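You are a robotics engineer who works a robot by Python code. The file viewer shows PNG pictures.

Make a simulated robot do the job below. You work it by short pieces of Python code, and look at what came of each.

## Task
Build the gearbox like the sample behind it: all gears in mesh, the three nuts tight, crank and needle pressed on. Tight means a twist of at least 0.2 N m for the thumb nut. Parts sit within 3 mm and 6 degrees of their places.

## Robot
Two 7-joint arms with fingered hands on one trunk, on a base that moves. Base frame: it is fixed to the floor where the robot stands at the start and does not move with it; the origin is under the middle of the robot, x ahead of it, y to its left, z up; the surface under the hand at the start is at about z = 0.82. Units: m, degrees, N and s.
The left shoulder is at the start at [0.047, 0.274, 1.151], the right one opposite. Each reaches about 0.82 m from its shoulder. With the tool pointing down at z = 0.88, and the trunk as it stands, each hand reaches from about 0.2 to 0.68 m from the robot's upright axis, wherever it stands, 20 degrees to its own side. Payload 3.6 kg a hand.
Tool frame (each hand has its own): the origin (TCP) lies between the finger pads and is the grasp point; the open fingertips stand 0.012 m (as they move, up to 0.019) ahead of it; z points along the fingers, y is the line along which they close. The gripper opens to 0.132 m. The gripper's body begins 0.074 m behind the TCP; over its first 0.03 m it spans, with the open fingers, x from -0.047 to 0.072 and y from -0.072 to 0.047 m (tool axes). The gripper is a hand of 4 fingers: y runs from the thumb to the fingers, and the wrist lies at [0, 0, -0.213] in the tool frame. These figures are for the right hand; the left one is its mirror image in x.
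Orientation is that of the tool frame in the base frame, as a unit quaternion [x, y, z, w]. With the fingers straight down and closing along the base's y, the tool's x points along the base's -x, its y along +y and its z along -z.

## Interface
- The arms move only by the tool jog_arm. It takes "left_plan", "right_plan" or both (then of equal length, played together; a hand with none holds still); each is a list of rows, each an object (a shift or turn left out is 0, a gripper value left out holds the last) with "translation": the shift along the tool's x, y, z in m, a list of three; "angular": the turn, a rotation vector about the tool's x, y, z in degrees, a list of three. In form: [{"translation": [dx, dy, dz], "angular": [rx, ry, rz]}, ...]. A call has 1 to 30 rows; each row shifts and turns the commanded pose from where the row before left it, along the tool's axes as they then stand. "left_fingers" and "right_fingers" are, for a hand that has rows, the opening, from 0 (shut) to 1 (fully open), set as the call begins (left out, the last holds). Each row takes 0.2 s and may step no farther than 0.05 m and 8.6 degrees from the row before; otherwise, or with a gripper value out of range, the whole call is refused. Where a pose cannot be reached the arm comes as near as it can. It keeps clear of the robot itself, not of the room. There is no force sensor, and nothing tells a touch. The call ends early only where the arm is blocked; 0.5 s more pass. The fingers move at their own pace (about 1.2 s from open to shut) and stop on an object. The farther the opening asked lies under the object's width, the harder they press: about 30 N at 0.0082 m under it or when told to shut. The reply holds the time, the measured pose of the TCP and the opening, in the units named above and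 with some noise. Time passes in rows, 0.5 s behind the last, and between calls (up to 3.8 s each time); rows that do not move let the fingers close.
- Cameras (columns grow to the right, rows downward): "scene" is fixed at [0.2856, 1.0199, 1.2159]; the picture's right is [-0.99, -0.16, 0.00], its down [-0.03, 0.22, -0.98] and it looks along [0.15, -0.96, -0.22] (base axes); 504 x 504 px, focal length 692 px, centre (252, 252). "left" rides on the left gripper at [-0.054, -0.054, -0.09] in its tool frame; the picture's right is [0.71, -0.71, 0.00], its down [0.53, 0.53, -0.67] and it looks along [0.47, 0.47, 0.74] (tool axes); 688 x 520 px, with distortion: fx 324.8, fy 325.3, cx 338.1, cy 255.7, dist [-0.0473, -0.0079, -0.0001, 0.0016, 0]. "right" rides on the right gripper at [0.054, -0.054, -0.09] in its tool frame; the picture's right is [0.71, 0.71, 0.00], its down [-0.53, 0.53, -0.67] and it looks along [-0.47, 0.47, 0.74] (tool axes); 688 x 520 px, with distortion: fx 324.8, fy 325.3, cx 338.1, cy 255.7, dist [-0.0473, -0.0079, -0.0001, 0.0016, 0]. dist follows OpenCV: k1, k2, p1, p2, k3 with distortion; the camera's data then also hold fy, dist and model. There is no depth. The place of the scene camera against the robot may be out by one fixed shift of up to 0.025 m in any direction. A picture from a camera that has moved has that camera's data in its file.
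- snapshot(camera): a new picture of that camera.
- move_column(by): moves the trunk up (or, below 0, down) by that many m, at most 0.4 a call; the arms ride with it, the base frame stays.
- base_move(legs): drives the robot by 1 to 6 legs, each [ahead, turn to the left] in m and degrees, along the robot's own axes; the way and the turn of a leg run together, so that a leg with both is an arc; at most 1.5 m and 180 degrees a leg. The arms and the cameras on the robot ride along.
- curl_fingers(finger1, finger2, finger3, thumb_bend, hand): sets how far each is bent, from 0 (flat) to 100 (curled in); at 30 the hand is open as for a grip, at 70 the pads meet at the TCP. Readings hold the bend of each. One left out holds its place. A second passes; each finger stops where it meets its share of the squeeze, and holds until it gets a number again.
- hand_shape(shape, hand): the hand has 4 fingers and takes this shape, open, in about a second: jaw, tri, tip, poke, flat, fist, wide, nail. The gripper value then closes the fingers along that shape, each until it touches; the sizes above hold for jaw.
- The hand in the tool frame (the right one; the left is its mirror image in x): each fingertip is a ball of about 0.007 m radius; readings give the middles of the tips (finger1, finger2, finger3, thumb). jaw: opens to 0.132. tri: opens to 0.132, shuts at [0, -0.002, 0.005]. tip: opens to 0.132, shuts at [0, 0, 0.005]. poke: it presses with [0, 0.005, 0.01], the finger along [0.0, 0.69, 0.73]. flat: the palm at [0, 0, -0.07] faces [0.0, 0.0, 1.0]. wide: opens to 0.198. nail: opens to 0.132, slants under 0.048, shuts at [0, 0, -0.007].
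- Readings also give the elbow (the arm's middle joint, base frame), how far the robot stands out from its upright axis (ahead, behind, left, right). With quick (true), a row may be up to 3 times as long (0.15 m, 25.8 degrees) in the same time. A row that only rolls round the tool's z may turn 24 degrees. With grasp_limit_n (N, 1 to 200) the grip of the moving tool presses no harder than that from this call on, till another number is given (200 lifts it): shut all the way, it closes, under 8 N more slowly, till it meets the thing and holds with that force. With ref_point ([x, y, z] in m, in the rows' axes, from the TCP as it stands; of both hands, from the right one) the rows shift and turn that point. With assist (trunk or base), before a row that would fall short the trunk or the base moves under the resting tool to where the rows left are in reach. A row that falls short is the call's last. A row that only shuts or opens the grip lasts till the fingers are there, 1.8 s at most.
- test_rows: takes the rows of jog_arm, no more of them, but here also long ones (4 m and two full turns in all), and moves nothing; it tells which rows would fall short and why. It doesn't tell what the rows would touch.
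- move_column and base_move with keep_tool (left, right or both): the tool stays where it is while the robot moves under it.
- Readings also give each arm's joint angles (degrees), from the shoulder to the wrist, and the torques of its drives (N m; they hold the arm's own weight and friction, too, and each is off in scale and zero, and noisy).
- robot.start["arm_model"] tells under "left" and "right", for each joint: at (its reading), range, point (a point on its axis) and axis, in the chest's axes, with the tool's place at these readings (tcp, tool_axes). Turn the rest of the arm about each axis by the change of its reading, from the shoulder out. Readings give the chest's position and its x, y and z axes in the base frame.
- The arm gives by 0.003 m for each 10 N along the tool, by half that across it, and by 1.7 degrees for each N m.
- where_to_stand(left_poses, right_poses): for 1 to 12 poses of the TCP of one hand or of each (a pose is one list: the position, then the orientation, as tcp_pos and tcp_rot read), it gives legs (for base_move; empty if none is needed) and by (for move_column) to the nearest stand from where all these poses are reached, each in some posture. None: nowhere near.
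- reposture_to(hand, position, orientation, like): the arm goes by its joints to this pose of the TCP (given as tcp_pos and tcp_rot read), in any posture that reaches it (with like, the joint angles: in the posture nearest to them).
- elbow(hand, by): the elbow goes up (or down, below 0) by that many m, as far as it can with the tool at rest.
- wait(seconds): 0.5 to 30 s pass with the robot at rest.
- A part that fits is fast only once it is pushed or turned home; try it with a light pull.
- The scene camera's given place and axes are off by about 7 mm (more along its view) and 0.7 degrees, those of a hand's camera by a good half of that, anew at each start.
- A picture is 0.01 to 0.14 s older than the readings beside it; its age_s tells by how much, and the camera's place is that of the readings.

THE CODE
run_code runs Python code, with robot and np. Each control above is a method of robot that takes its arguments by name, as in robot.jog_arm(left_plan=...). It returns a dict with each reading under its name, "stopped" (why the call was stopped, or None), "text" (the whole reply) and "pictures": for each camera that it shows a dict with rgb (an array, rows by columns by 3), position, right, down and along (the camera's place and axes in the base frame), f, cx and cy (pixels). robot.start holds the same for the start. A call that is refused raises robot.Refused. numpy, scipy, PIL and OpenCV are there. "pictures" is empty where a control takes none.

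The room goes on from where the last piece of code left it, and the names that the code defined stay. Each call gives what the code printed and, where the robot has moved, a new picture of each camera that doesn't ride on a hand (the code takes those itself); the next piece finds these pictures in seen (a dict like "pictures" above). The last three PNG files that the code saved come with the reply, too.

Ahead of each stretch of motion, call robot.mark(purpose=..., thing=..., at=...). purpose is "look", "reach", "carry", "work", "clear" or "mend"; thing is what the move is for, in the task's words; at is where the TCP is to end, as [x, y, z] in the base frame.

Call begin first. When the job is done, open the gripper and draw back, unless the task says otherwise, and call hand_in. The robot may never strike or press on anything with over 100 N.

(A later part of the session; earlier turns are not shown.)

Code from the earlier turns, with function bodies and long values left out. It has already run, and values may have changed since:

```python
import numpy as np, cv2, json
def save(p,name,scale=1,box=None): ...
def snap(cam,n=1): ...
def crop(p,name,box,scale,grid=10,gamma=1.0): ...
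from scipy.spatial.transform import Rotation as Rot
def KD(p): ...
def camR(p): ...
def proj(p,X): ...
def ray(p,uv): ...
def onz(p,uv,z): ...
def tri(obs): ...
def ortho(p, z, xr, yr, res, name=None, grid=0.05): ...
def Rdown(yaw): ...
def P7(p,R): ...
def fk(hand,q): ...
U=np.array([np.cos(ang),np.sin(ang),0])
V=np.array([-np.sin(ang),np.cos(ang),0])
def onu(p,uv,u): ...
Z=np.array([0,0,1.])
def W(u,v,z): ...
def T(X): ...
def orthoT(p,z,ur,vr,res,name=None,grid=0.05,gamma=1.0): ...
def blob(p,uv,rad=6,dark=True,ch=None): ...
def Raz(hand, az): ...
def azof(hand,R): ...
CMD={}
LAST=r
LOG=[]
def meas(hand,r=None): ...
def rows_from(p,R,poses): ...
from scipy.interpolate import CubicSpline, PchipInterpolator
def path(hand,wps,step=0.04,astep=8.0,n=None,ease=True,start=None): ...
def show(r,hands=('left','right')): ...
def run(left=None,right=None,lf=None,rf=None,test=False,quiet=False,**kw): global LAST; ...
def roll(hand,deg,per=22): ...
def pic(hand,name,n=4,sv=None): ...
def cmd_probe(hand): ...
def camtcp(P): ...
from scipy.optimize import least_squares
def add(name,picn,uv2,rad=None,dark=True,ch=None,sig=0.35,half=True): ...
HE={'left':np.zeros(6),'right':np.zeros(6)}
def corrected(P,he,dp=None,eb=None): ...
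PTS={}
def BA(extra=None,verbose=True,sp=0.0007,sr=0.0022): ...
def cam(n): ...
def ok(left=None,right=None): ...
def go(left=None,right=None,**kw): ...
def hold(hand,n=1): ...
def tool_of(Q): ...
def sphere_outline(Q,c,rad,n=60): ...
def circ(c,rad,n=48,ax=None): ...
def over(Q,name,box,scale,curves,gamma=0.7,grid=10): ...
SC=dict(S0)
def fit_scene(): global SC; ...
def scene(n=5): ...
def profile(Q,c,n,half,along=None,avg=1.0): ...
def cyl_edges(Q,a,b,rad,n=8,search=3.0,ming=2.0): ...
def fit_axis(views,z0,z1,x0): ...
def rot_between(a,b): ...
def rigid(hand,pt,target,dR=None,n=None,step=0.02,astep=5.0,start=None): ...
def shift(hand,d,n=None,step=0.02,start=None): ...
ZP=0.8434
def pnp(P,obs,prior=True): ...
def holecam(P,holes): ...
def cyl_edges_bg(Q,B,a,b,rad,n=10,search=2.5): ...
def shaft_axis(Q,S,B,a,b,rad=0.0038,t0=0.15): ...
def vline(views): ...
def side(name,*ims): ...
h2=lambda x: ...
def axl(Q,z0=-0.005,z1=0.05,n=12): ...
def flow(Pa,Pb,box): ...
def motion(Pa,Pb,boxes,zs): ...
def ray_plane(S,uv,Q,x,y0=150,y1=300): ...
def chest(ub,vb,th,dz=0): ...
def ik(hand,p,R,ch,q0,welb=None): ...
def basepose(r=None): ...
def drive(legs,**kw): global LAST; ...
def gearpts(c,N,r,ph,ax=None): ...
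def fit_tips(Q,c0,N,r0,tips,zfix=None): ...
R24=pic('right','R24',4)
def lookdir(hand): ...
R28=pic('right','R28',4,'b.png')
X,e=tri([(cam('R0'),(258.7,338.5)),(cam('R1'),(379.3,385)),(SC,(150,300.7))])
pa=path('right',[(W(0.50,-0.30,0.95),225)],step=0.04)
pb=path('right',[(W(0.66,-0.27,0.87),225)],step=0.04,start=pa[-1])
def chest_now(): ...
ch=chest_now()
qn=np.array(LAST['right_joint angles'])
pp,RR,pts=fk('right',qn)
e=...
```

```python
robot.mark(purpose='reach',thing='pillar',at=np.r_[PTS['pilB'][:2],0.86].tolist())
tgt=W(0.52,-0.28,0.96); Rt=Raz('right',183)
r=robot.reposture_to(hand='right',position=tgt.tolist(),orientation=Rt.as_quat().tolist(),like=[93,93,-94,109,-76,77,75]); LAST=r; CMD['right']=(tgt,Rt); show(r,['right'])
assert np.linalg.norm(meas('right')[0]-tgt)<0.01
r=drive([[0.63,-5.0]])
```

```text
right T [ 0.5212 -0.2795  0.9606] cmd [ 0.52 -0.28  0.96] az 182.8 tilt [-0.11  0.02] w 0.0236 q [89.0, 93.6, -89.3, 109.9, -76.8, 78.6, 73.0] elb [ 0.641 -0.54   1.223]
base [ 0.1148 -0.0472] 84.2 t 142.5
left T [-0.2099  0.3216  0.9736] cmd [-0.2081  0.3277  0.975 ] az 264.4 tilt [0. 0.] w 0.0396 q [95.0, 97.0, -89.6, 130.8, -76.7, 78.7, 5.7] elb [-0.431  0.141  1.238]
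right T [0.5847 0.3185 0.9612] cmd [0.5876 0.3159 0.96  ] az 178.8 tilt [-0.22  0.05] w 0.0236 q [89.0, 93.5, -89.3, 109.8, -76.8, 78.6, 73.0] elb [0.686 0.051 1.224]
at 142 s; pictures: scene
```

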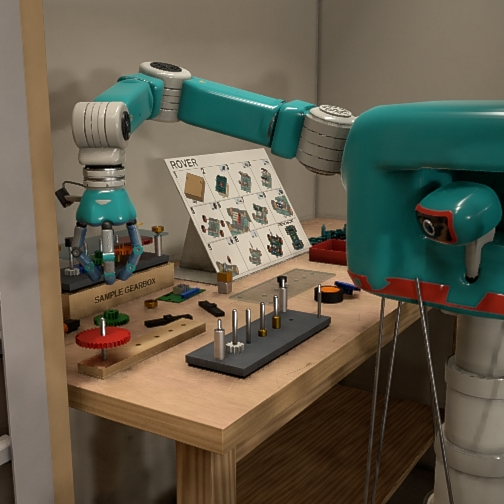

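```python
def resync(h):
    p,R=meas(h); c,Rc=CMD[h]; da=(azof(h,R)-azof(h,Rc)+180)%360-180
    CMD[h]=(np.r_[p[:2],c[2]],Rot.from_euler('z',da,degrees=True)*Rc)
resync('left'); resync('right')
g=W(0.738,0.354,0.897)
r=go(None,path('right',[(g+Z*0.03-U*0.02-V*0.004,180),(g,180)],step=0.035),rf=0.27)
R29=pic('right','R29',4,'b.png'); Q=corrected(R29,HE['right']); p,Rr=tool_of(Q); print(T(p))
a1=over(Q,'a.png',(270,130,410,300),4,[axl(Q,0.0,0.07,15),circ(np.r_[p[:2],0.868],0.008),circ(np.r_[p[:2],0.825],0.008)]);
```

```text
right T [0.7382 0.3552 0.8953] cmd [0.738 0.354 0.897] az 180.2 tilt [-0.4  -0.27] w 0.0361 q [76.2, 86.8, -90.2, 74.6, -73.1, 73.3, 40.2] elb [0.69  0.079 1.183]
["right joints allow a turn about the tool's z of: [130.0, -210.0]"]
[0.738  0.3542 0.898 ]
at 144 s; pictures: scene, b.png, a.png
```

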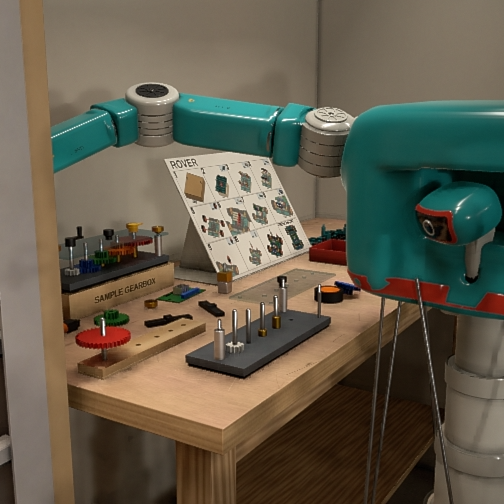

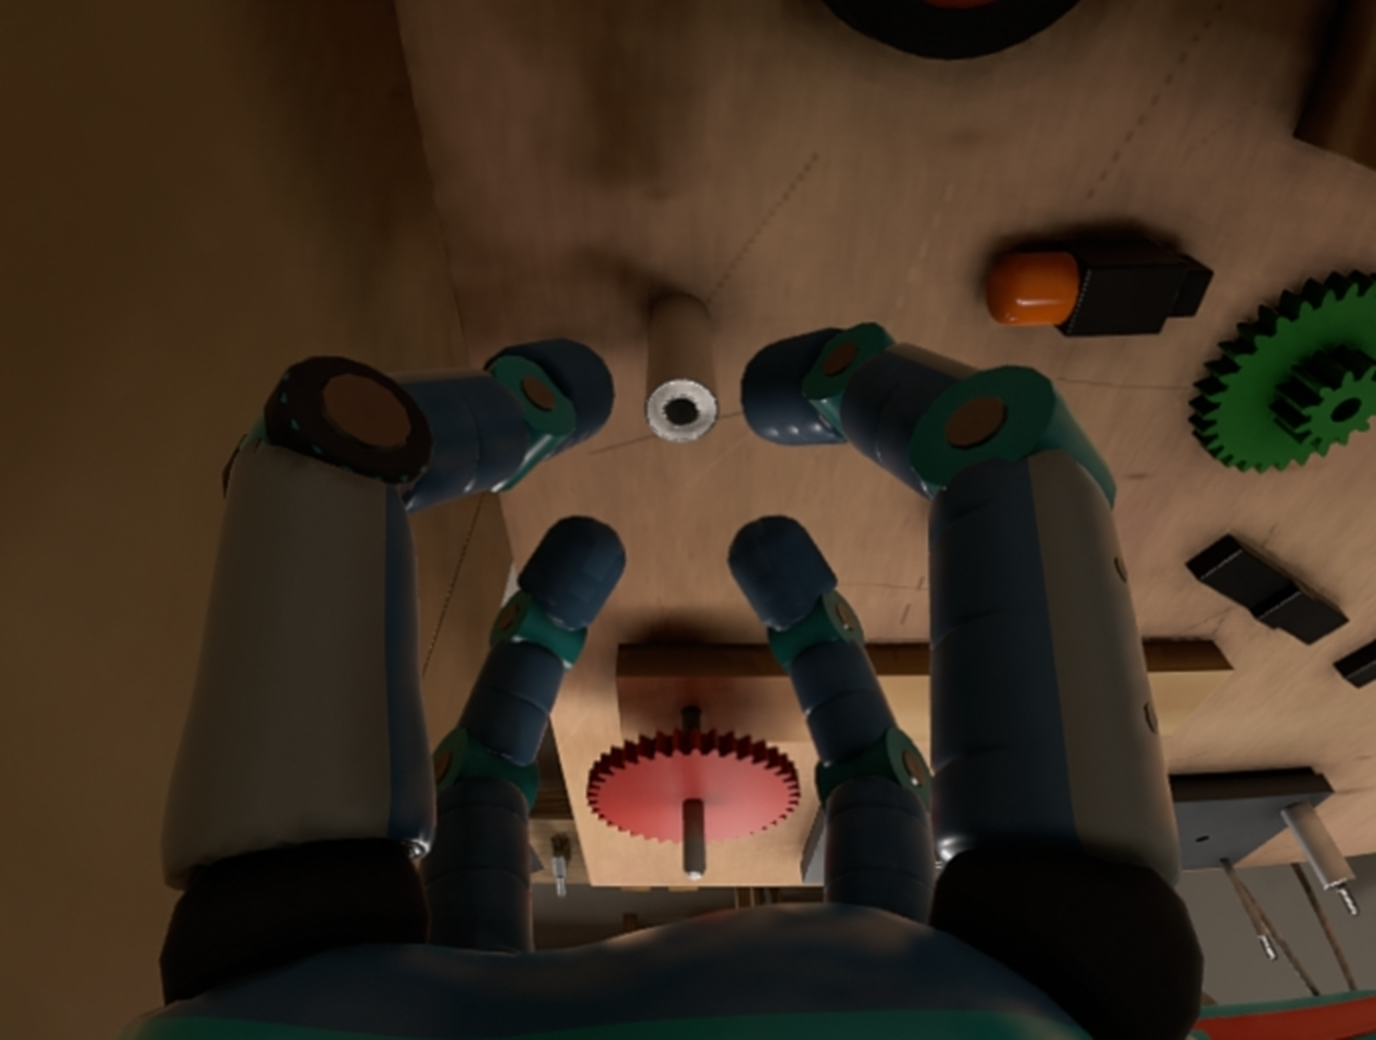

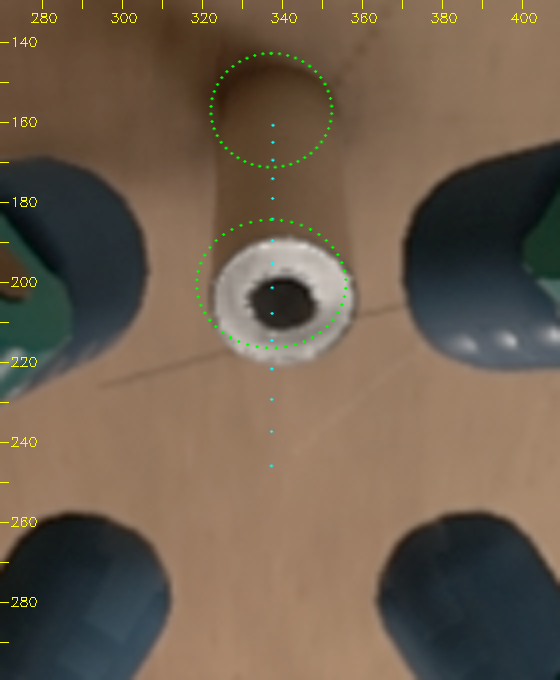

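```python
r=go(None,shift('right',-Z*0.0365-V*0.0009,step=0.015),quiet=True)
R30=pic('right','R30',3); a0=crop(R30,'a.png',(280,150,400,310),3,gamma=0.5)
r=run(None,hold('right',1),rf=0.012/0.132); print(r['right_fingertips'],r['right_grip_width'])
R31=pic('right','R31',3); a1=crop(R31,'a.png',(280,150,400,310),3,gamma=0.5)
robot.mark(purpose='carry',thing='pillar',at=np.r_[PTS['stN'][:2],0.878].tolist())
p0=CMD['right'][0]; up=shift('right',Z*0.03,n=2)
r=go(None,up+path('right',[(p0+Z*0.09-U*0.04-V*0.01,184),(W(0.55,0.31,0.97),225),(W(0.36,0.31,0.97),262)],step=0.04,start=up[-1]))
print(r['right_fingertips'])
R32=pic('right','R32',2); a2=crop(R32,'a.png',(280,150,400,310),3,gamma=0.5); side('a.png',a0,a1,a2)
assert r['right_grip_width']>0.015
r=drive([[0,-84.2]]); resync('left'); resync('right')
st=PTS['stN']; g=np.r_[st[:2],0.9425]+V*0.0003
pa=path('right',[(g+Z*0.02-V*0.03+U*0.008,180),(g,180)],step=0.04)
print(robot.test_rows(right_plan=rows_from(*CMD['right'],pa+shift('right',-Z*0.065,start=pa[-1])))['text'])
```

```text
right T [0.7369 0.3518 0.8596] cmd [0.738  0.3531 0.8605] az 180.2 tilt [-0.4  -0.27] w 0.0189 q [75.3, 85.1, -95.0, 74.2, -71.8, 67.6, 39.8] elb [0.687 0.086 1.178]
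["right joints allow a turn about the tool's z of: [130.0, -210.0]"]
[[0.0109, -0.0001, 0.0016], [-0.0004, 0.01, 0.0031], [-0.0114, -0.0005, 0.003], [-0.0001, -0.0121, 0.0026]] 0.0189
right T [0.3584 0.3102 0.9721] cmd [0.36 0.31 0.97] az 262.0 tilt [-0.34 -0.33] w 0.0185 q [95.6, 66.3, -82.1, 122.4, -77.5, 80.8, 31.9] elb [0.616 0.182 1.226]
["right joints allow a turn about the tool's z of: [140.0, -200.0]"]
[[0.0109, -0.0001, 0.0016], [-0.0004, 0.01, 0.0031], [-0.0114, -0.0005, 0.003], [-0.0001, -0.0121, 0.0026]]
base [ 0.1019 -0.0477] 67.8 t 155.3
left T [-0.1079  0.4039  0.9729] cmd [-0.1054  0.3979  0.975 ] az 247.7 tilt [-0.04 -0.11] w 0.0396 q [94.9, 97.0, -89.6, 130.7, -76.8, 78.6, 5.6] elb [-0.37   0.29   1.239]
right T [0.4335 0.2291 0.9705] cmd [0.4381 0.2258 0.97  ] az 245.3 tilt [-0.15  0.06] w 0.0191 q [95.6, 66.2, -82.2, 122.6, -77.9, 80.9, 32.3] elb [0.642 0.033 1.227]
STOPPED stopped in leg 1: the robot was blocked (the scanner: something stands in the base's way); the commanded pose is now the measured one
["stopped in leg 1: the robot was blocked (the scanner: something stands in the base's way); the commanded pose is now the measured one"]
right hand would fall short: row 4, 5, 6, 7, 8, 9 (row 4: joint 4 at its end (1 is at the shoulder); short by 0.028 m and 6.0 degrees; the last pose is in reach with the trunk moved by 0.2 m; with assist the robot looks for a place from which the rows are in reach)
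right fingertips at the last pose, as now bent (base frame): [[0.369, -0.154, 0.876], [0.356, -0.148, 0.875], [0.361, -0.134, 0.875], [0.375, -0.14, 0.875]]
at 155 s; pictures: scene, a.png
```

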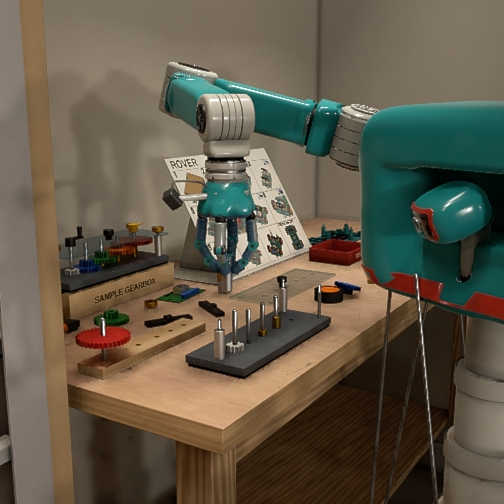

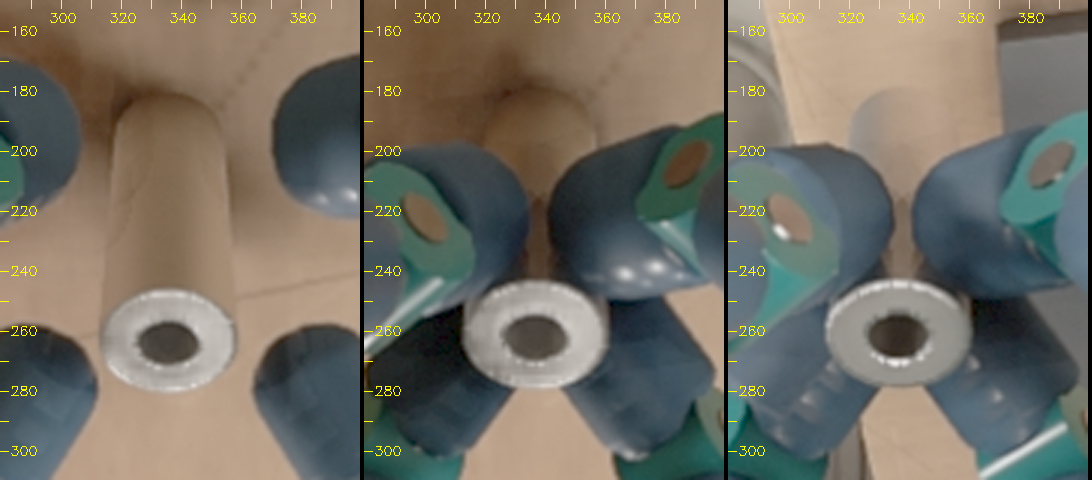

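```python
CMD['right']=(meas('right')[0],CMD['right'][1]); CMD['left']=(meas('left')[0],CMD['left'][1])
r=drive([[-0.085,-8],[0,-25],[0.05,-34.8]]); resync('left'); resync('right')
print(r['right_fingertips'])
```

```text
base [ 0.1072 -0.0607] 0.5 t 160.0
left T [0.444  0.2997 0.972 ] cmd [0.4429 0.3071 0.9729] az 180.5 tilt [0. 0.] w 0.0396 q [94.9, 96.7, -89.4, 130.7, -76.8, 78.7, 5.9] elb [0.241 0.501 1.236]
right T [ 0.4906 -0.2662  0.9707] cmd [ 0.4905 -0.2598  0.9705] az 178.1 tilt [-0.09  0.14] w 0.0186 q [95.5, 66.5, -82.2, 122.8, -77.9, 80.9, 32.1] elb [ 0.39  -0.536  1.225]
[[0.0109, -0.0001, 0.0016], [-0.0004, 0.01, 0.0031], [-0.0114, -0.0005, 0.003], [-0.0004, -0.0115, 0.003]]
at 160 s; pictures: scene
```

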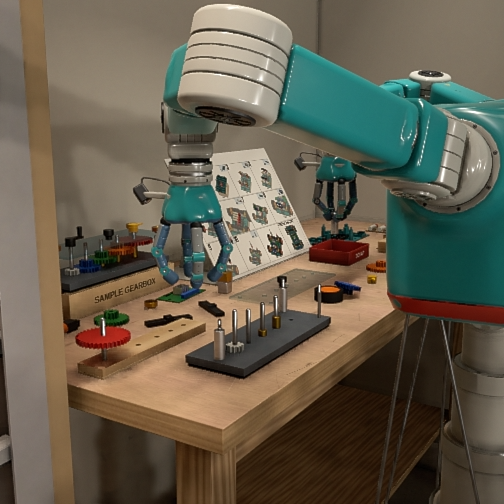

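```python
st=PTS['stN']; g=np.r_[st[:2],0.9425]+V*0.0003
pa=path('right',[(g+Z*0.016-V*0.03+U*0.008,180),(g,180)],step=0.04)
assert ok(None,pa+shift('right',-Z*0.065,start=pa[-1]))
r=go(None,pa); print(r['right_fingertips'])
R33=pic('right','R33',6); S33=scene(6); Q=corrected(R33,HE['right']); print(T(tool_of(Q)[0]),T(st))
a2=over(Q,'a.png',(280,110,400,300),4,[circ(st,0.003,30),(circ(np.r_[st[:2],ZP],0.003),1),(circ(st+Z*0.004,0.008),2)]);
a3=over(S33,'a.png',(296,250,341,305),14,[circ(st,0.003,30),(circ(st+Z*0.004,0.008),2)]); side('a.png',a2,a3)
```

```text
right T [0.39   0.0102 0.9447] cmd [0.3911 0.0093 0.9425] az 179.9 tilt [-0.16  0.38] w 0.0186 q [106.9, 14.8, -81.4, 104.0, -79.3, 77.4, 64.4] elb [ 0.457 -0.266  1.218]
["right joints allow a turn about the tool's z of: [110.0, -230.0]"]
[[0.0109, -0.0001, 0.0016], [-0.0004, 0.01, 0.0031], [-0.0114, -0.0005, 0.003], [-0.0004, -0.0115, 0.003]]
[0.3906 0.0105 0.9462] [0.3911 0.009  0.9024]
at 162 s; pictures: scene, a.png
```

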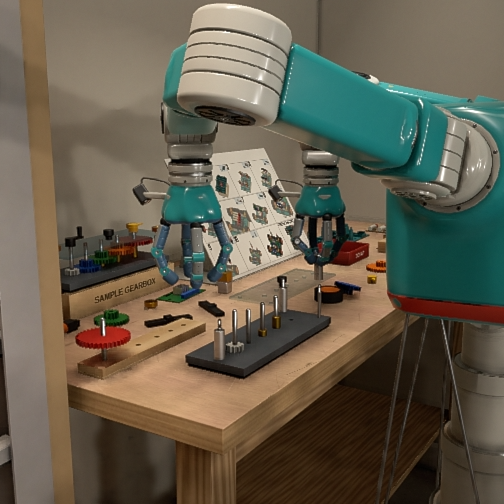

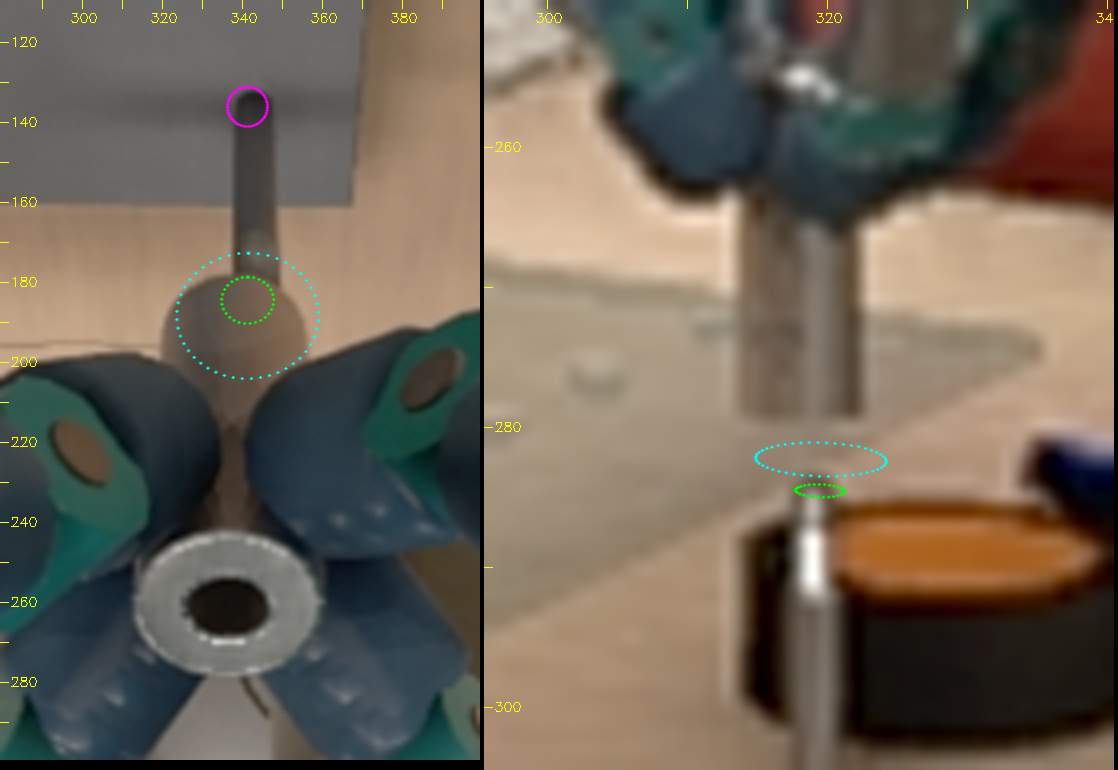

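```python
r=go(None,shift('right',-V*0.0022-Z*0.006,n=2))
R34=pic('right','R34',4); S34=scene(6); Q=corrected(R34,HE['right'])
a2=over(Q,'a.png',(300,130,380,220),6,[]);
a3=over(S34,'a.png',(300,262,338,300),14,[]); side('a.png',a2,a3)
```

```text
right T [0.3923 0.0068 0.9375] cmd [0.3911 0.0071 0.9365] az 179.9 tilt [-0.16  0.38] w 0.0186 q [106.1, 15.2, -82.2, 104.7, -80.2, 76.7, 64.6] elb [ 0.461 -0.269  1.211]
["right joints allow a turn about the tool's z of: [110.0, -230.0]"]
at 163 s; pictures: scene, a.png
```

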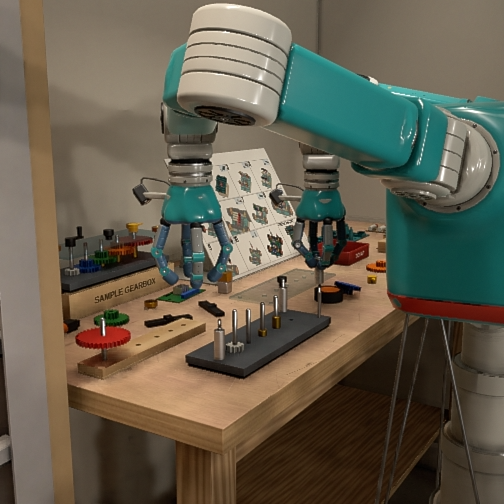

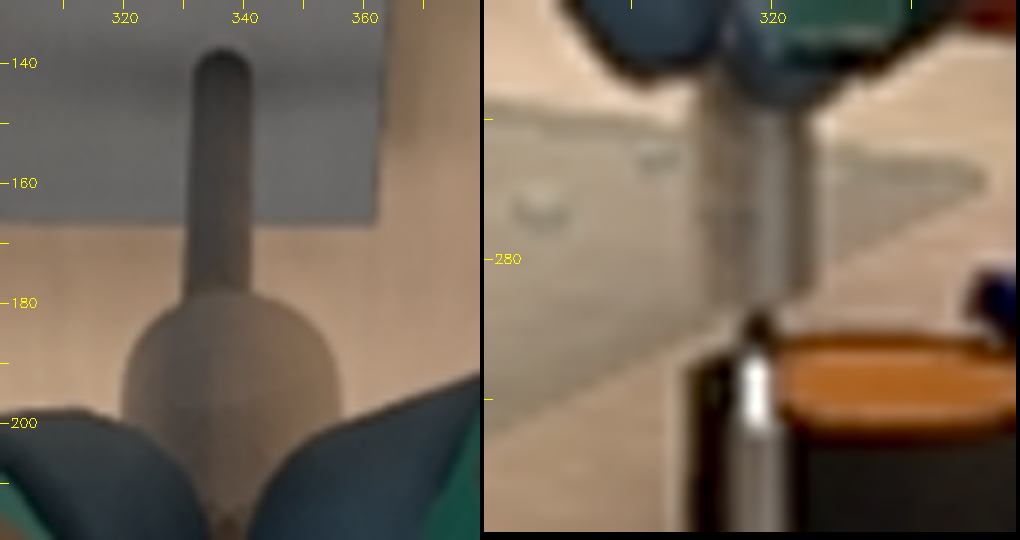

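```python
s1=shift('right',V*0.0006-U*0.0004,n=1); s2=shift('right',-Z*0.009,n=3,start=s1[-1])
r=go(None,s1+s2); print(r['right_joint torques'],LOG[-2][1]['right_joint torques'])
lag=meas('right')[0][2]-CMD['right'][0][2]; print(lag)
R35=pic('right','R35',4); S35=scene(6)
a2=crop(R35,'a.png',(300,130,380,220),5); a3=crop(S35,'a.png',(300,262,338,300),12); side('a.png',a2,a3)
```

```text
right T [0.3904 0.0078 0.9287] cmd [0.3907 0.0077 0.9275] az 179.9 tilt [-0.16  0.38] w 0.0185 q [105.4, 14.6, -83.1, 104.8, -81.3, 76.0, 65.1] elb [ 0.46  -0.272  1.206]
["right joints allow a turn about the tool's z of: [110.0, -230.0]"]
[10.68, 5.23, 5.59, -0.63, -0.04, 0.01, 0.06] [11.46, 4.18, 5.72, -0.76, 0.03, 0.03, -0.03]
0.0011999999999999789
at 164 s; pictures: scene, a.png
```

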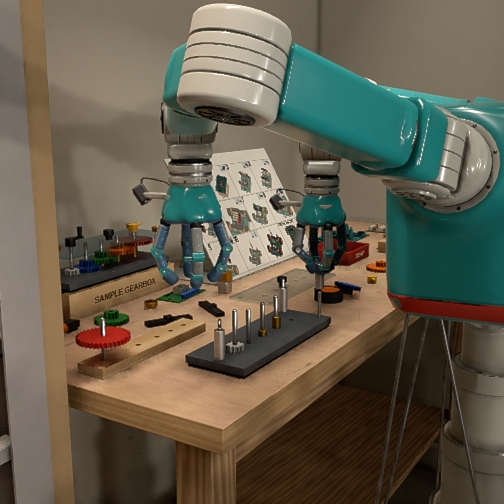

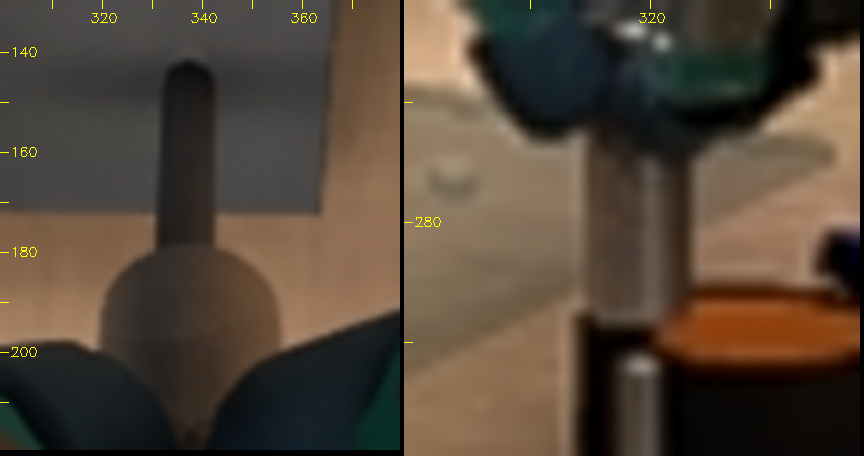

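```python
r=go(None,shift('right',-Z*(CMD['right'][0][2]-0.877)+V*0.0003,step=0.012)); print(r['right_fingertips'],r['right_joint torques'])
assert meas('right')[0][2]<0.881
robot.mark(purpose='clear',thing='pillar',at=(CMD['right'][0]+Z*0.06).tolist())
s1=shift('right',Z*0.0005,n=2); s2=shift('right',Z*0.055,n=3,start=s1[-1])
r=go(None,s1+s2,rf=0.34)
S36=scene(6)
Q=corrected(R28,HE['right'])
a1=crop(R28,'a.png',(140,40,280,170),7,gamma=0.8); a2=crop(S36,'a.png',(270,265,370,330),6); side('a.png',a1,a2)
```

```text
right T [0.3894 0.007  0.878 ] cmd [0.3907 0.008  0.877 ] az 180.0 tilt [-0.05  0.36] w 0.0185 q [101.3, 11.8, -88.3, 103.7, -87.0, 72.2, 66.1] elb [ 0.463 -0.26   1.178]
["right joints allow a turn about the tool's z of: [100.0, -230.0]"]
[[0.011, 0.0004, 0.0028], [-0.0004, 0.01, 0.0031], [-0.0105, -0.0008, 0.0024], [-0.0004, -0.0115, 0.003]] [10.74, 5.59, 4.4, -0.49, -0.29, 0.5, -0.03]
right T [0.3914 0.0068 0.931 ] cmd [0.3907 0.008  0.9325] az 179.9 tilt [-0.16  0.38] w 0.0448 q [105.5, 14.8, -82.7, 104.7, -81.1, 76.4, 64.9] elb [ 0.463 -0.267  1.21 ]
["right joints allow a turn about the tool's z of: [110.0, -230.0]"]
at 168 s; pictures: scene, a.png
```

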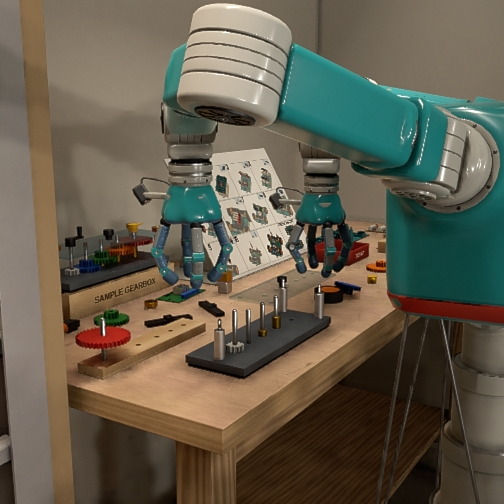

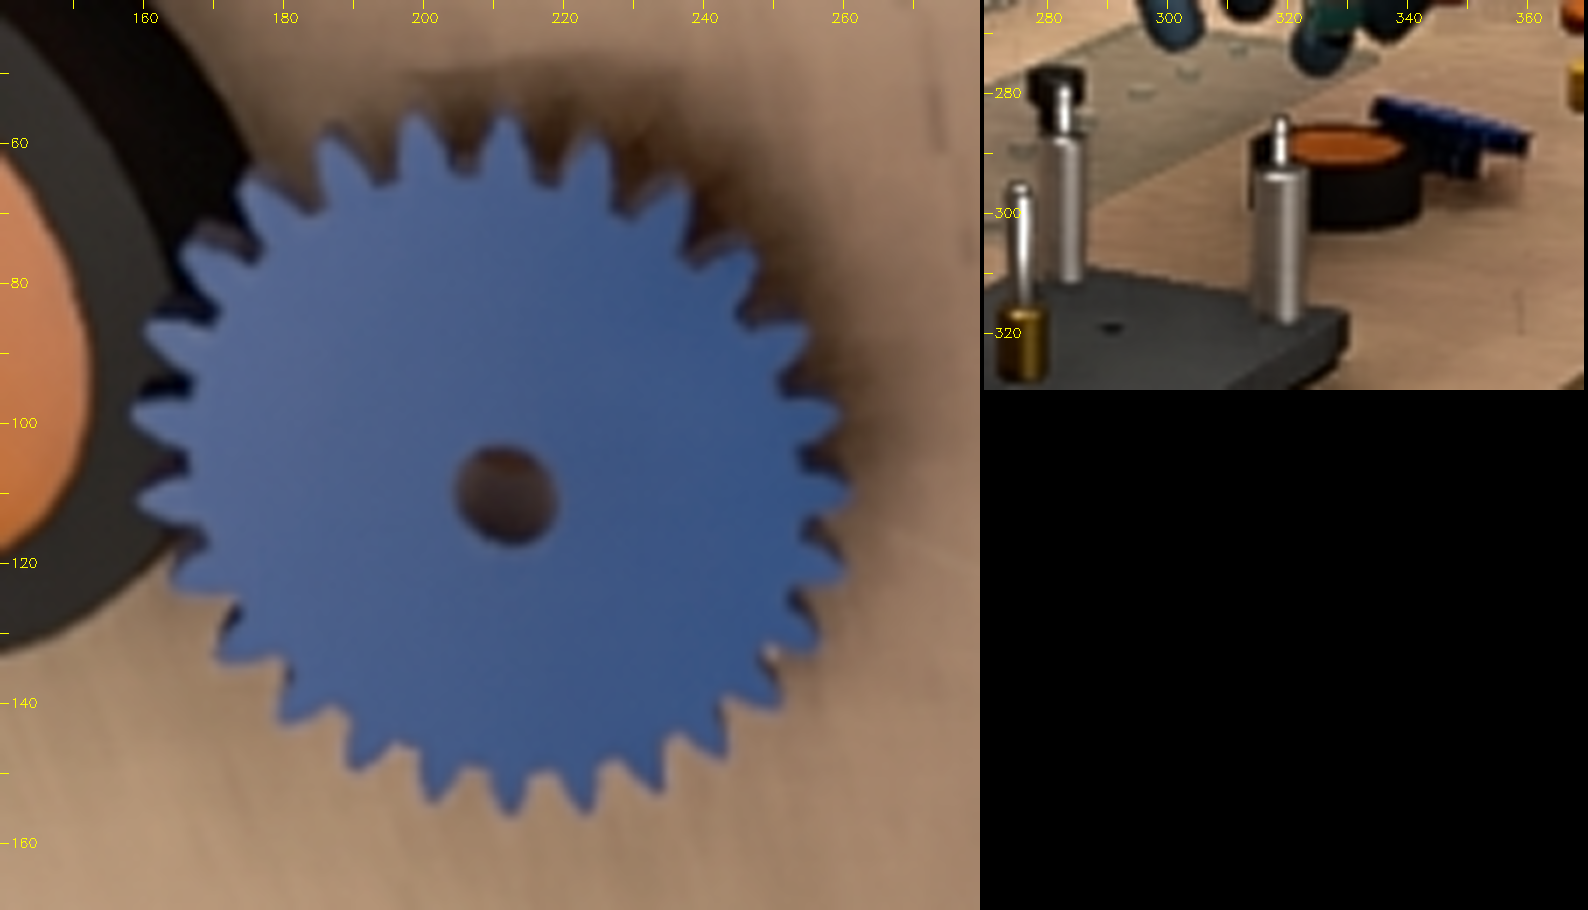

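```python
def fit_ring(Q,tips,N,r,c0,n0=Z,sign=1,idx=None,extra=[]):
    """tips: consecutive tooth tips (or with idx); returns centre, normal, phase"""
    tips=np.array(tips,float); idx=np.arange(len(tips)) if idx is None else np.array(idx); best=None
    for sg in (1,-1):
        for ph in range(0,360,90):
          for tl in ([0.2,0],[-0.2,0],[0,0.2],[0,-0.2]):
            def mk(x): 
                n=n0+x[3]*np.cross(V,n0)+x[4]*np.cross(n0,np.cross(V,n0)); return x[:3],n/np.linalg.norm(n),np.degrees(x[5])
            def f(x):
                c,n,p=mk(x); return (proj(Q,gearpts(c,N,r,p,n)[(sg*idx)%N])-tips).ravel()
            s=least_squares(f,np.r_[c0,tl,np.radians(ph)],x_scale=[1e-3]*3+[0.03]*3,max_nfev=40)
            c,n,p=mk(s.x)
            if best is None or s.cost<best[0]-1e-6: best=(s.cost,c,n,p%(360/N),s.fun.std())
    return best[1:]
px=lambda L,x0,y0,s:[(x/s+x0-0.5,y/s+y0-0.5) for x,y in L]
tp=px([(505,115),(594,136),(679,183),(753,249),(808,328),(841,411),(851,493),(844,571),(820,644),(780,707),(724,756),(660,792),(587,812),(511,815),(431,801),(352,769),(279,721),(215,657),(168,583),(136,500),(130,411),(143,326),(179,247),(239,180),(323,137),(411,116)],140,40,7)
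c,n,ph,e=fit_ring(Q,tp,26,0.0278,W(0.43,-0.21,0.845)); print(T(c),T(n),np.degrees(np.arccos(n[2])),ph,e)
over(S36,'a.png',(300,265,370,310),12,[circ(c,0.028,60,n),circ(c-n*0.02,0.014,40,n)]);
print('wheel',T(onz(Q,h2((230,162)),0.8445)))
```

```text
[ 0.4335 -0.2094  0.8479] [-0.0428 -0.2796  0.9591] 16.433388207486495 12.909880798262792 0.2671171921908073
wheel [ 0.4517 -0.157   0.8445]
at 168 s; pictures: a.png
```

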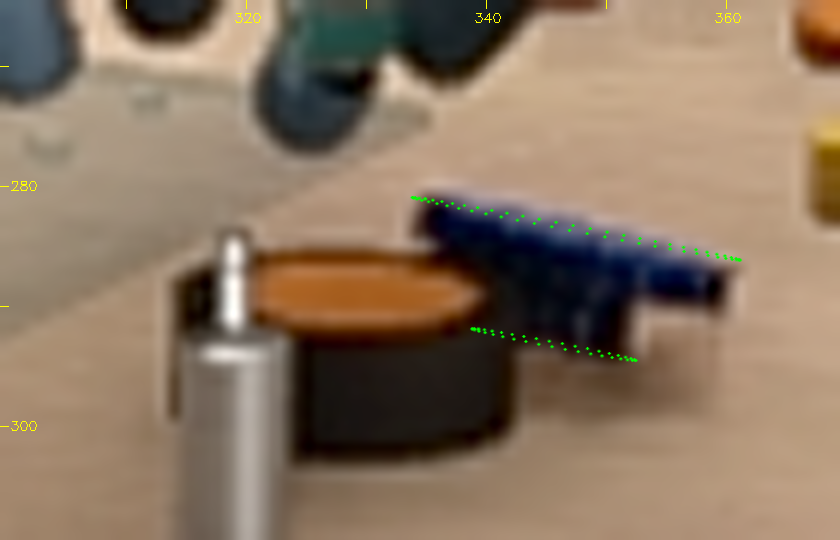

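```python
def Rtool(hand,az,zdir):
    return rot_between(-Z,zdir/np.linalg.norm(zdir))*Raz(hand,az)
def spath(hand,wps,step=0.04,astep=8.0,ease=True,start=None,n=None):
    """wps: list of (pos, Rotation): smooth positions, piecewise slerp"""
    p0,R0_=start or CMD[hand]; Ps=np.array([p0]+[w[0] for w in wps]); Rs=[R0_]+[w[1] for w in wps]
    seg=[max(np.linalg.norm(Ps[i+1]-Ps[i])/step,np.degrees((Rs[i].inv()*Rs[i+1]).magnitude())/astep,1e-6) for i in range(len(wps))]
    s=np.r_[0,np.cumsum(seg)]; f=PchipInterpolator(s,Ps,axis=0)
    from scipy.spatial.transform import Slerp
    sl=Slerp(s,Rot.concatenate(Rs)); ss=np.linspace(0,s[-1],500); ss[-1]=s[-1]; D=f(ss); RR=sl(ss)
    cst=np.maximum(np.linalg.norm(np.diff(D,axis=0),axis=1)/step,np.degrees((RR[:-1].inv()*RR[1:]).magnitude())/astep); c=np.r_[0,np.cumsum(cst+1e-12)]; L=c[-1]
    N=n or max(1,int(np.ceil(L+(1.0 if (ease and L>1.5) else 0)))); w=np.ones(N)
    if ease and N>=3: w[0]=0.55; w[-1]=0.45
    t=np.clip(np.interp(np.cumsum(w)/w.sum()*L,c,ss),0,s[-1]); t[-1]=s[-1]
    return [(f(x),sl(x)) for x in t]
cb,nb=c-Z*0.002,n
Rg=Rtool('right',251,-nb); g=cb+nb*0.028
robot.mark(purpose='mend',thing='blue gear',at=cb.tolist())
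pa=spath('right',[(W(0.41,-0.10,0.94),Rtool('right',215,-(nb+Z))),(g+nb*0.025,Rg),(g,Rg)],step=0.035)
r=go(None,pa,rf=0.068/0.132)
R36=pic('right','R36',4); Q=corrected(R36,HE['right']); p,Rr=tool_of(Q); print(T(p))
a1=over(Q,'a.png',(240,110,440,300),6,[axl(Q,0.0,0.03,7)],gamma=0.7);
```

```text
right T [ 0.4328 -0.2186  0.8733] cmd [ 0.4323 -0.2172  0.8728] az 245.3 tilt [ 2.39 16.15] w 0.0676 q [81.5, 66.1, -87.5, 136.8, -100.8, 57.8, -26.2] elb [ 0.39  -0.553  1.162]
["right joints allow a turn about the tool's z of: [200.0, -150.0]"]
[ 0.4327 -0.2189  0.8736]
at 171 s; pictures: scene, a.png
```

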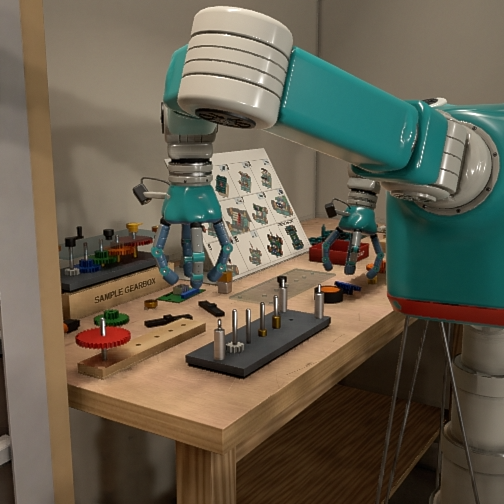

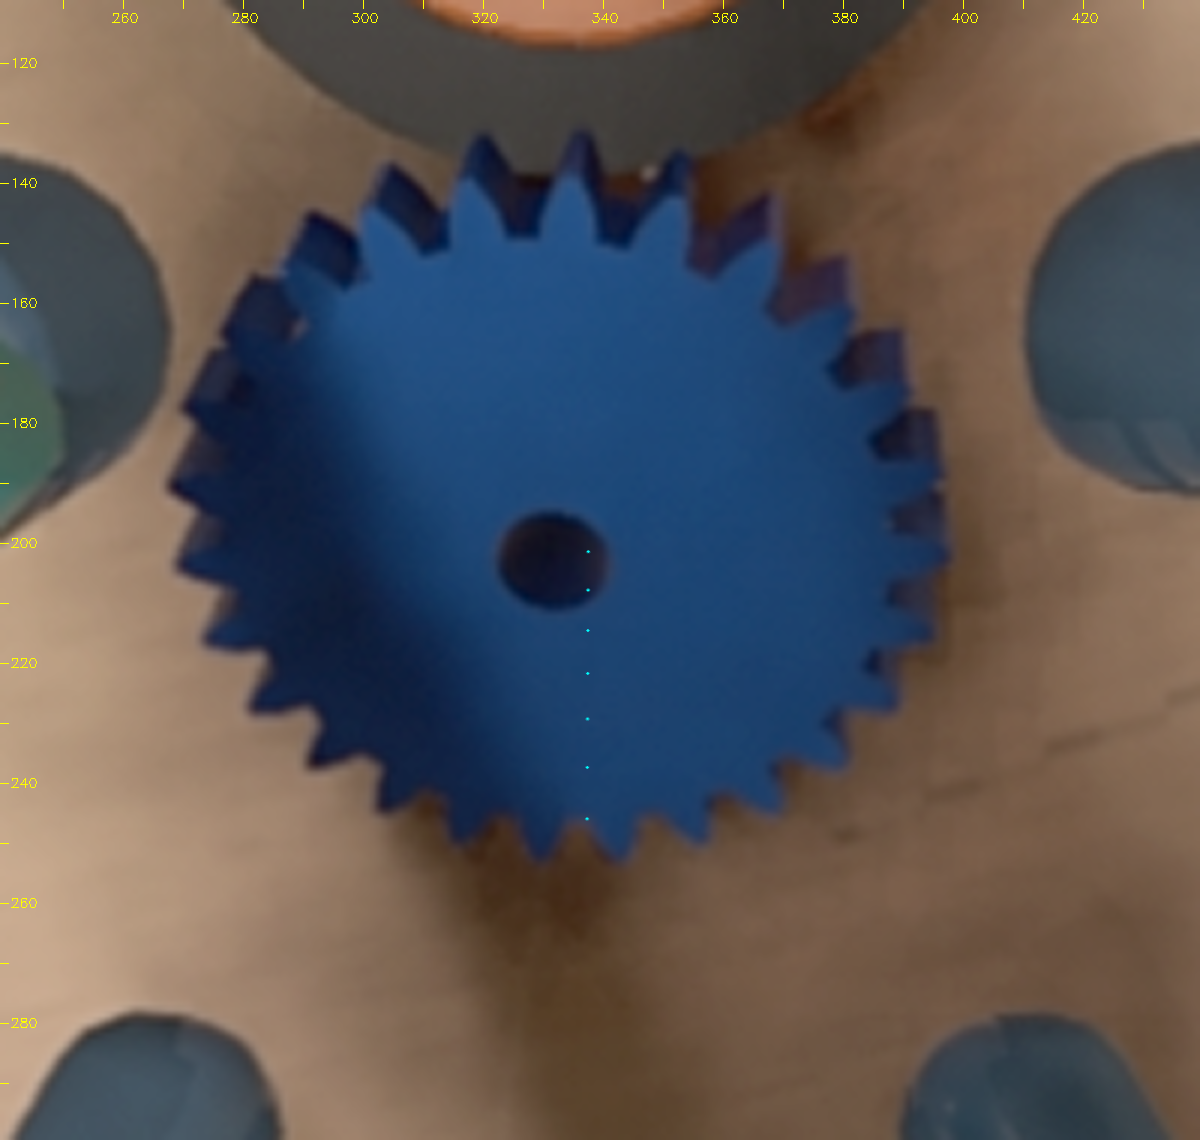

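```python
tp=px([(572,175),(678,196),(772,243),(852,309),(908,389),(941,473),(950,555),(935,638),(899,710),(847,768),(780,812),(703,843),(622,861),(541,862),(459,843),(377,811),(307,769),(247,712),(202,639),(176,569),(167,488),(183,405),(370,207),(470,180)],240,110,6)
c,n,ph,e=fit_ring(Q,tp,26,0.0278,cb,idx=list(range(22))+[24,25]); print(T(c),T(n),np.degrees(np.arccos(n[2])),ph,e)
print('in tool',Rr.inv().apply(c-p),np.degrees(Rr.inv().apply(-n)[:2]))
```

```text
[ 0.4316 -0.2101  0.8461] [-0.1193 -0.2401  0.9634] 15.552534267871847 11.004279685906383 0.29822205814940284
in tool [-0.0018 -0.0017  0.0288] [2.9241 4.003 ]
at 171 s; pictures: none, as the robot has not moved
```

```python
Q24=corrected(R24,HE['right']); p24,R24_=tool_of(Q24)
t1=px([(441,332),(543,356),(613,414),(634,494),(598,571),None,(438,641),None,(279,566),(250,490),(268,411),(336,355)] and [(441,332),(543,356),(613,414),(634,494),(598,571),(250,490),(268,411),(336,355)],250,150,5)
c1,n1,ph1,e1=fit_ring(Q24,t1,12,0.0139,p24,idx=[0,1,2,3,4,9,10,11]); print(R24_.inv().apply(c1-p24),T(n1),e1)
t2=px([(443,58),(544,69),(633,103),(797,358),(788,427),(757,492),(588,617),(516,636),(438,642),(363,636),(168,540),(124,487),(94,423),(97,354),(253,104),(345,69)],250,150,5)
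c2,n2,ph2,e2=fit_ring(Q24,t2,26,0.0278,p24-Z*0.012,idx=[0,1,2,6,7,8,11,12,13,14,17,18,19,20,24,25]); print(R24_.inv().apply(c2-p24),T(n2),e2)
```

```text
[-0.0008  0.0009  0.0003] [-0.0189  0.0207  0.9996] 0.35146378126389594
[-0.0009  0.0012  0.013 ] [ 0.0027 -0.0004  1.    ] 0.5267216774668321
at 171 s; pictures: none, as the robot has not moved
```

```python
dR=rot_between(Rr.apply([0,0,1.]),-n)
tgt=c-n*0.0018
s1=rigid('right',p,tgt+n*0.014,dR,n=2); s2=shift('right',-n*0.014,n=2,start=s1[-1])
r=go(None,s1+s2,rf=0.064/0.132); print(r['right_fingertips'])
R37=pic('right','R37',4); Q=corrected(R37,HE['right']); p,Rr=tool_of(Q)
a1=over(Q,'a.png',(220,130,460,330),5,[axl(Q,-0.002,0.006,3),circ(p+Rr.apply([0,0,-0.002]),0.0278,78,-Rr.apply([0,0,1.])),circ(p+Rr.apply([0,0,-0.002]),0.0042,20,-Rr.apply([0,0,1.]))],gamma=0.7);
```

```text
right T [ 0.4316 -0.2096  0.8425] cmd [ 0.4315 -0.208   0.8435] az 253.7 tilt [ 6.69 13.95] w 0.0638 q [78.2, 60.7, -89.7, 137.7, -114.4, 61.0, -16.4] elb [ 0.403 -0.537  1.139]
["right joints allow a turn about the tool's z of: [220.0, -220.0]"]
[[0.0386, 0.0002, 0.0049], [-0.0005, 0.0377, 0.0052], [-0.0391, 0.0, 0.005], [0.0002, -0.039, 0.0048]]
at 172 s; pictures: scene, a.png
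```

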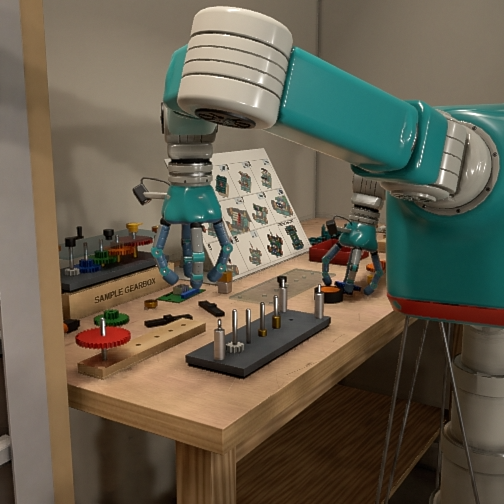

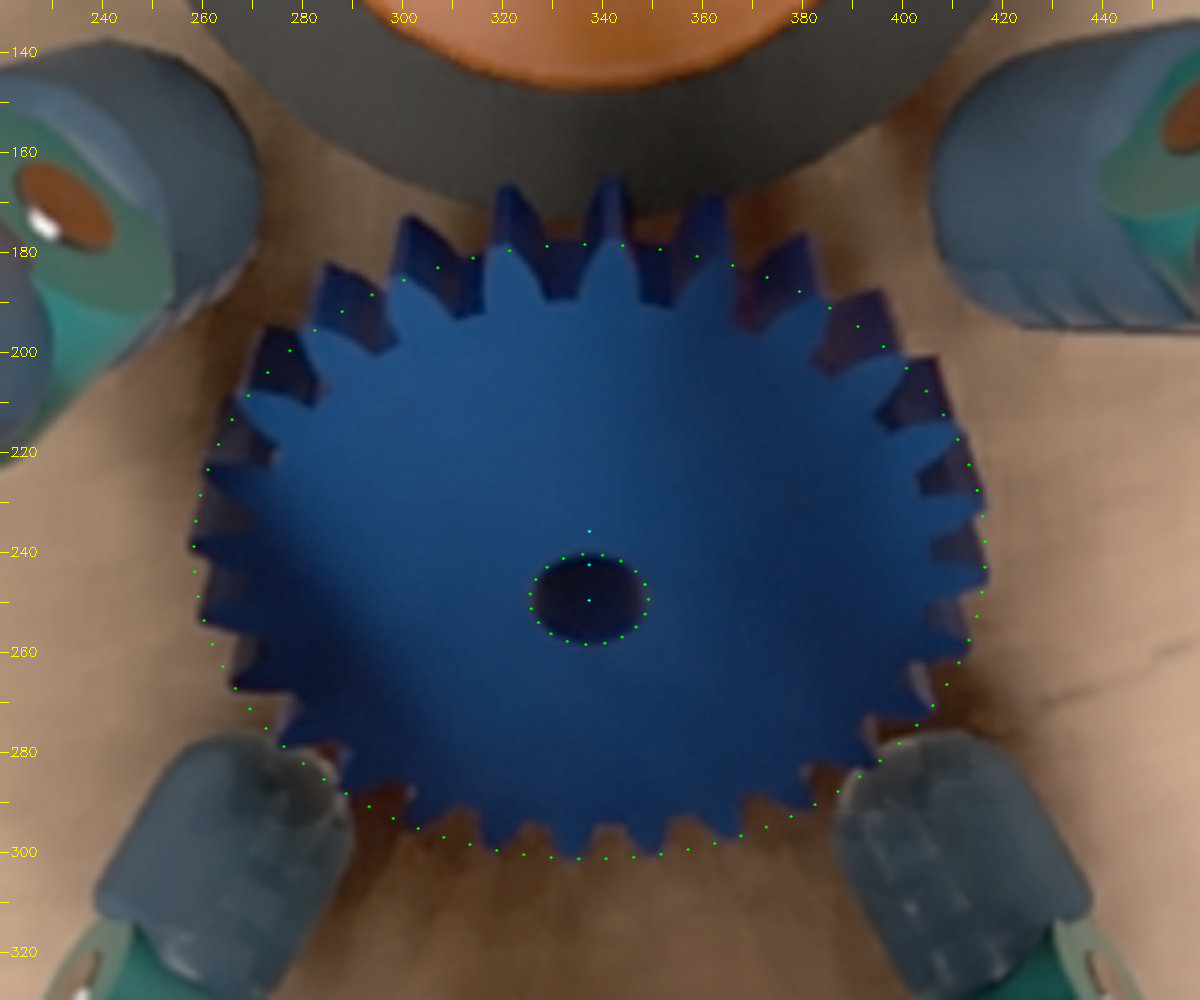

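```python
r=run(None,hold('right',1),rf=0.051/0.132); print(r['right_fingertips'],r['right_grip_width'])
R38=pic('right','R38',3); a0=crop(R38,'a.png',(230,140,450,330),3,gamma=0.6)
r=go(None,shift('right',(n+Z)/2*0.022,n=3)); print(r['right_fingertips'],r['right_grip_width'])
R39=pic('right','R39',3); a1=crop(R39,'a.png',(230,140,450,330),3,gamma=0.6); side('a.png',a0,a1)
print(flow(R38,R39,(320,235,356,265)))
GR=W(0.52,-0.10,0.98); RR_=Rtool('right',225,V); RL_=Rtool('left',180,-V)
pr=spath('right',[(W(0.47,-0.19,0.92),Rtool('right',238,-Z+V*0.8)),(GR,RR_)],step=0.03,astep=6)
pl=spath('left',[(W(0.49,0.17,1.0),Rtool('left',180,-Z-V*0.9)),(GR+V*0.07,RL_)],step=0.03,astep=6)
print(len(pr),len(pl),ok(pl,pr))
```

```text
right T [ 0.4319 -0.2097  0.8426] cmd [ 0.4315 -0.208   0.8435] az 253.9 tilt [ 6.85 13.89] w 0.0518 q [78.2, 60.7, -89.7, 137.7, -114.4, 61.0, -16.5] elb [ 0.403 -0.537  1.139]
["right joints allow a turn about the tool's z of: [220.0, -220.0]"]
[[0.0315, -0.0001, 0.0041], [-0.0001, 0.031, 0.0041], [-0.0316, -0.0001, 0.0045], [0.0003, -0.0313, 0.0047]] 0.0518
right T [ 0.4306 -0.2115  0.8646] cmd [ 0.4302 -0.2106  0.8651] az 253.9 tilt [ 6.85 13.89] w 0.0524 q [80.6, 62.7, -87.8, 139.4, -110.2, 61.9, -17.1] elb [ 0.4   -0.541  1.152]
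["right joints allow a turn about the tool's z of: [210.0, -210.0]"]
[[0.0315, -0.0001, 0.0041], [-0.0005, 0.0326, 0.0047], [-0.0316, -0.0001, 0.0045], [0.0003, -0.0313, 0.0047]] 0.0524
(array([ 0.4306, -0.0598]), np.float32(0.9751239))
15 17 True
at 175 s; pictures: scene, a.png
```

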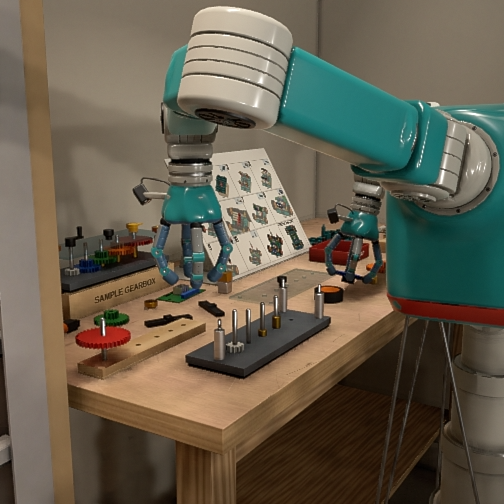

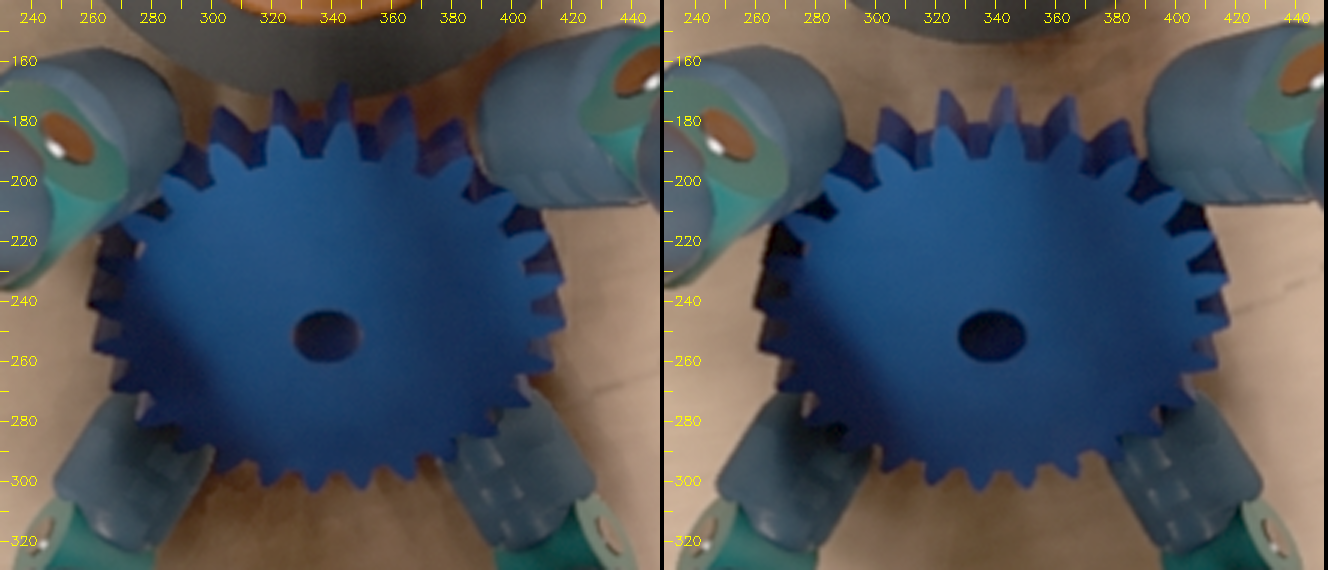

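```python
robot.mark(purpose='mend',thing='blue gear',at=GR.tolist())
r=go(pl,pr,lf=0.075/0.132); print(r['right_fingertips'],r['right_grip_width'])
R40=pic('right','R40',4); L40=pic('left','L40',4)
a0=crop(R40,'a.png',(200,90,480,350),2.5,gamma=0.6); a1=crop(L40,'a.png',(210,60,490,320),2.5,gamma=0.6); side('a.png',a0,a1)
print(flow(R39,R40,(320,235,356,265)))
```

```text
left T [ 0.5204 -0.0297  0.9801] cmd [ 0.52 -0.03  0.98] az 228.3 tilt [  0.16 -57.3 ] w 0.0746 q [50.7, 53.2, -62.1, 108.3, -13.2, 28.8, -55.7] elb [0.359 0.422 1.016]
right T [ 0.5205 -0.1022  0.9795] cmd [ 0.52 -0.1   0.98] az 122.5 tilt [-0.01 57.3 ] w 0.0516 q [40.8, 50.3, -49.0, 109.2, -32.7, 32.7, -84.5] elb [ 0.344 -0.543  0.98 ]
["left joints allow a turn about the tool's z of: [160.0, -290.0]", "right joints allow a turn about the tool's z of: [340.0, -110.0]"]
[[0.0315, -0.0001, 0.0041], [-0.0005, 0.0326, 0.0047], [-0.0316, -0.0001, 0.0045], [-0.0005, -0.0319, 0.0047]] 0.0516
(array([-0.5565, -1.5431]), np.float32(0.87395513))
at 178 s; pictures: scene, a.png
```

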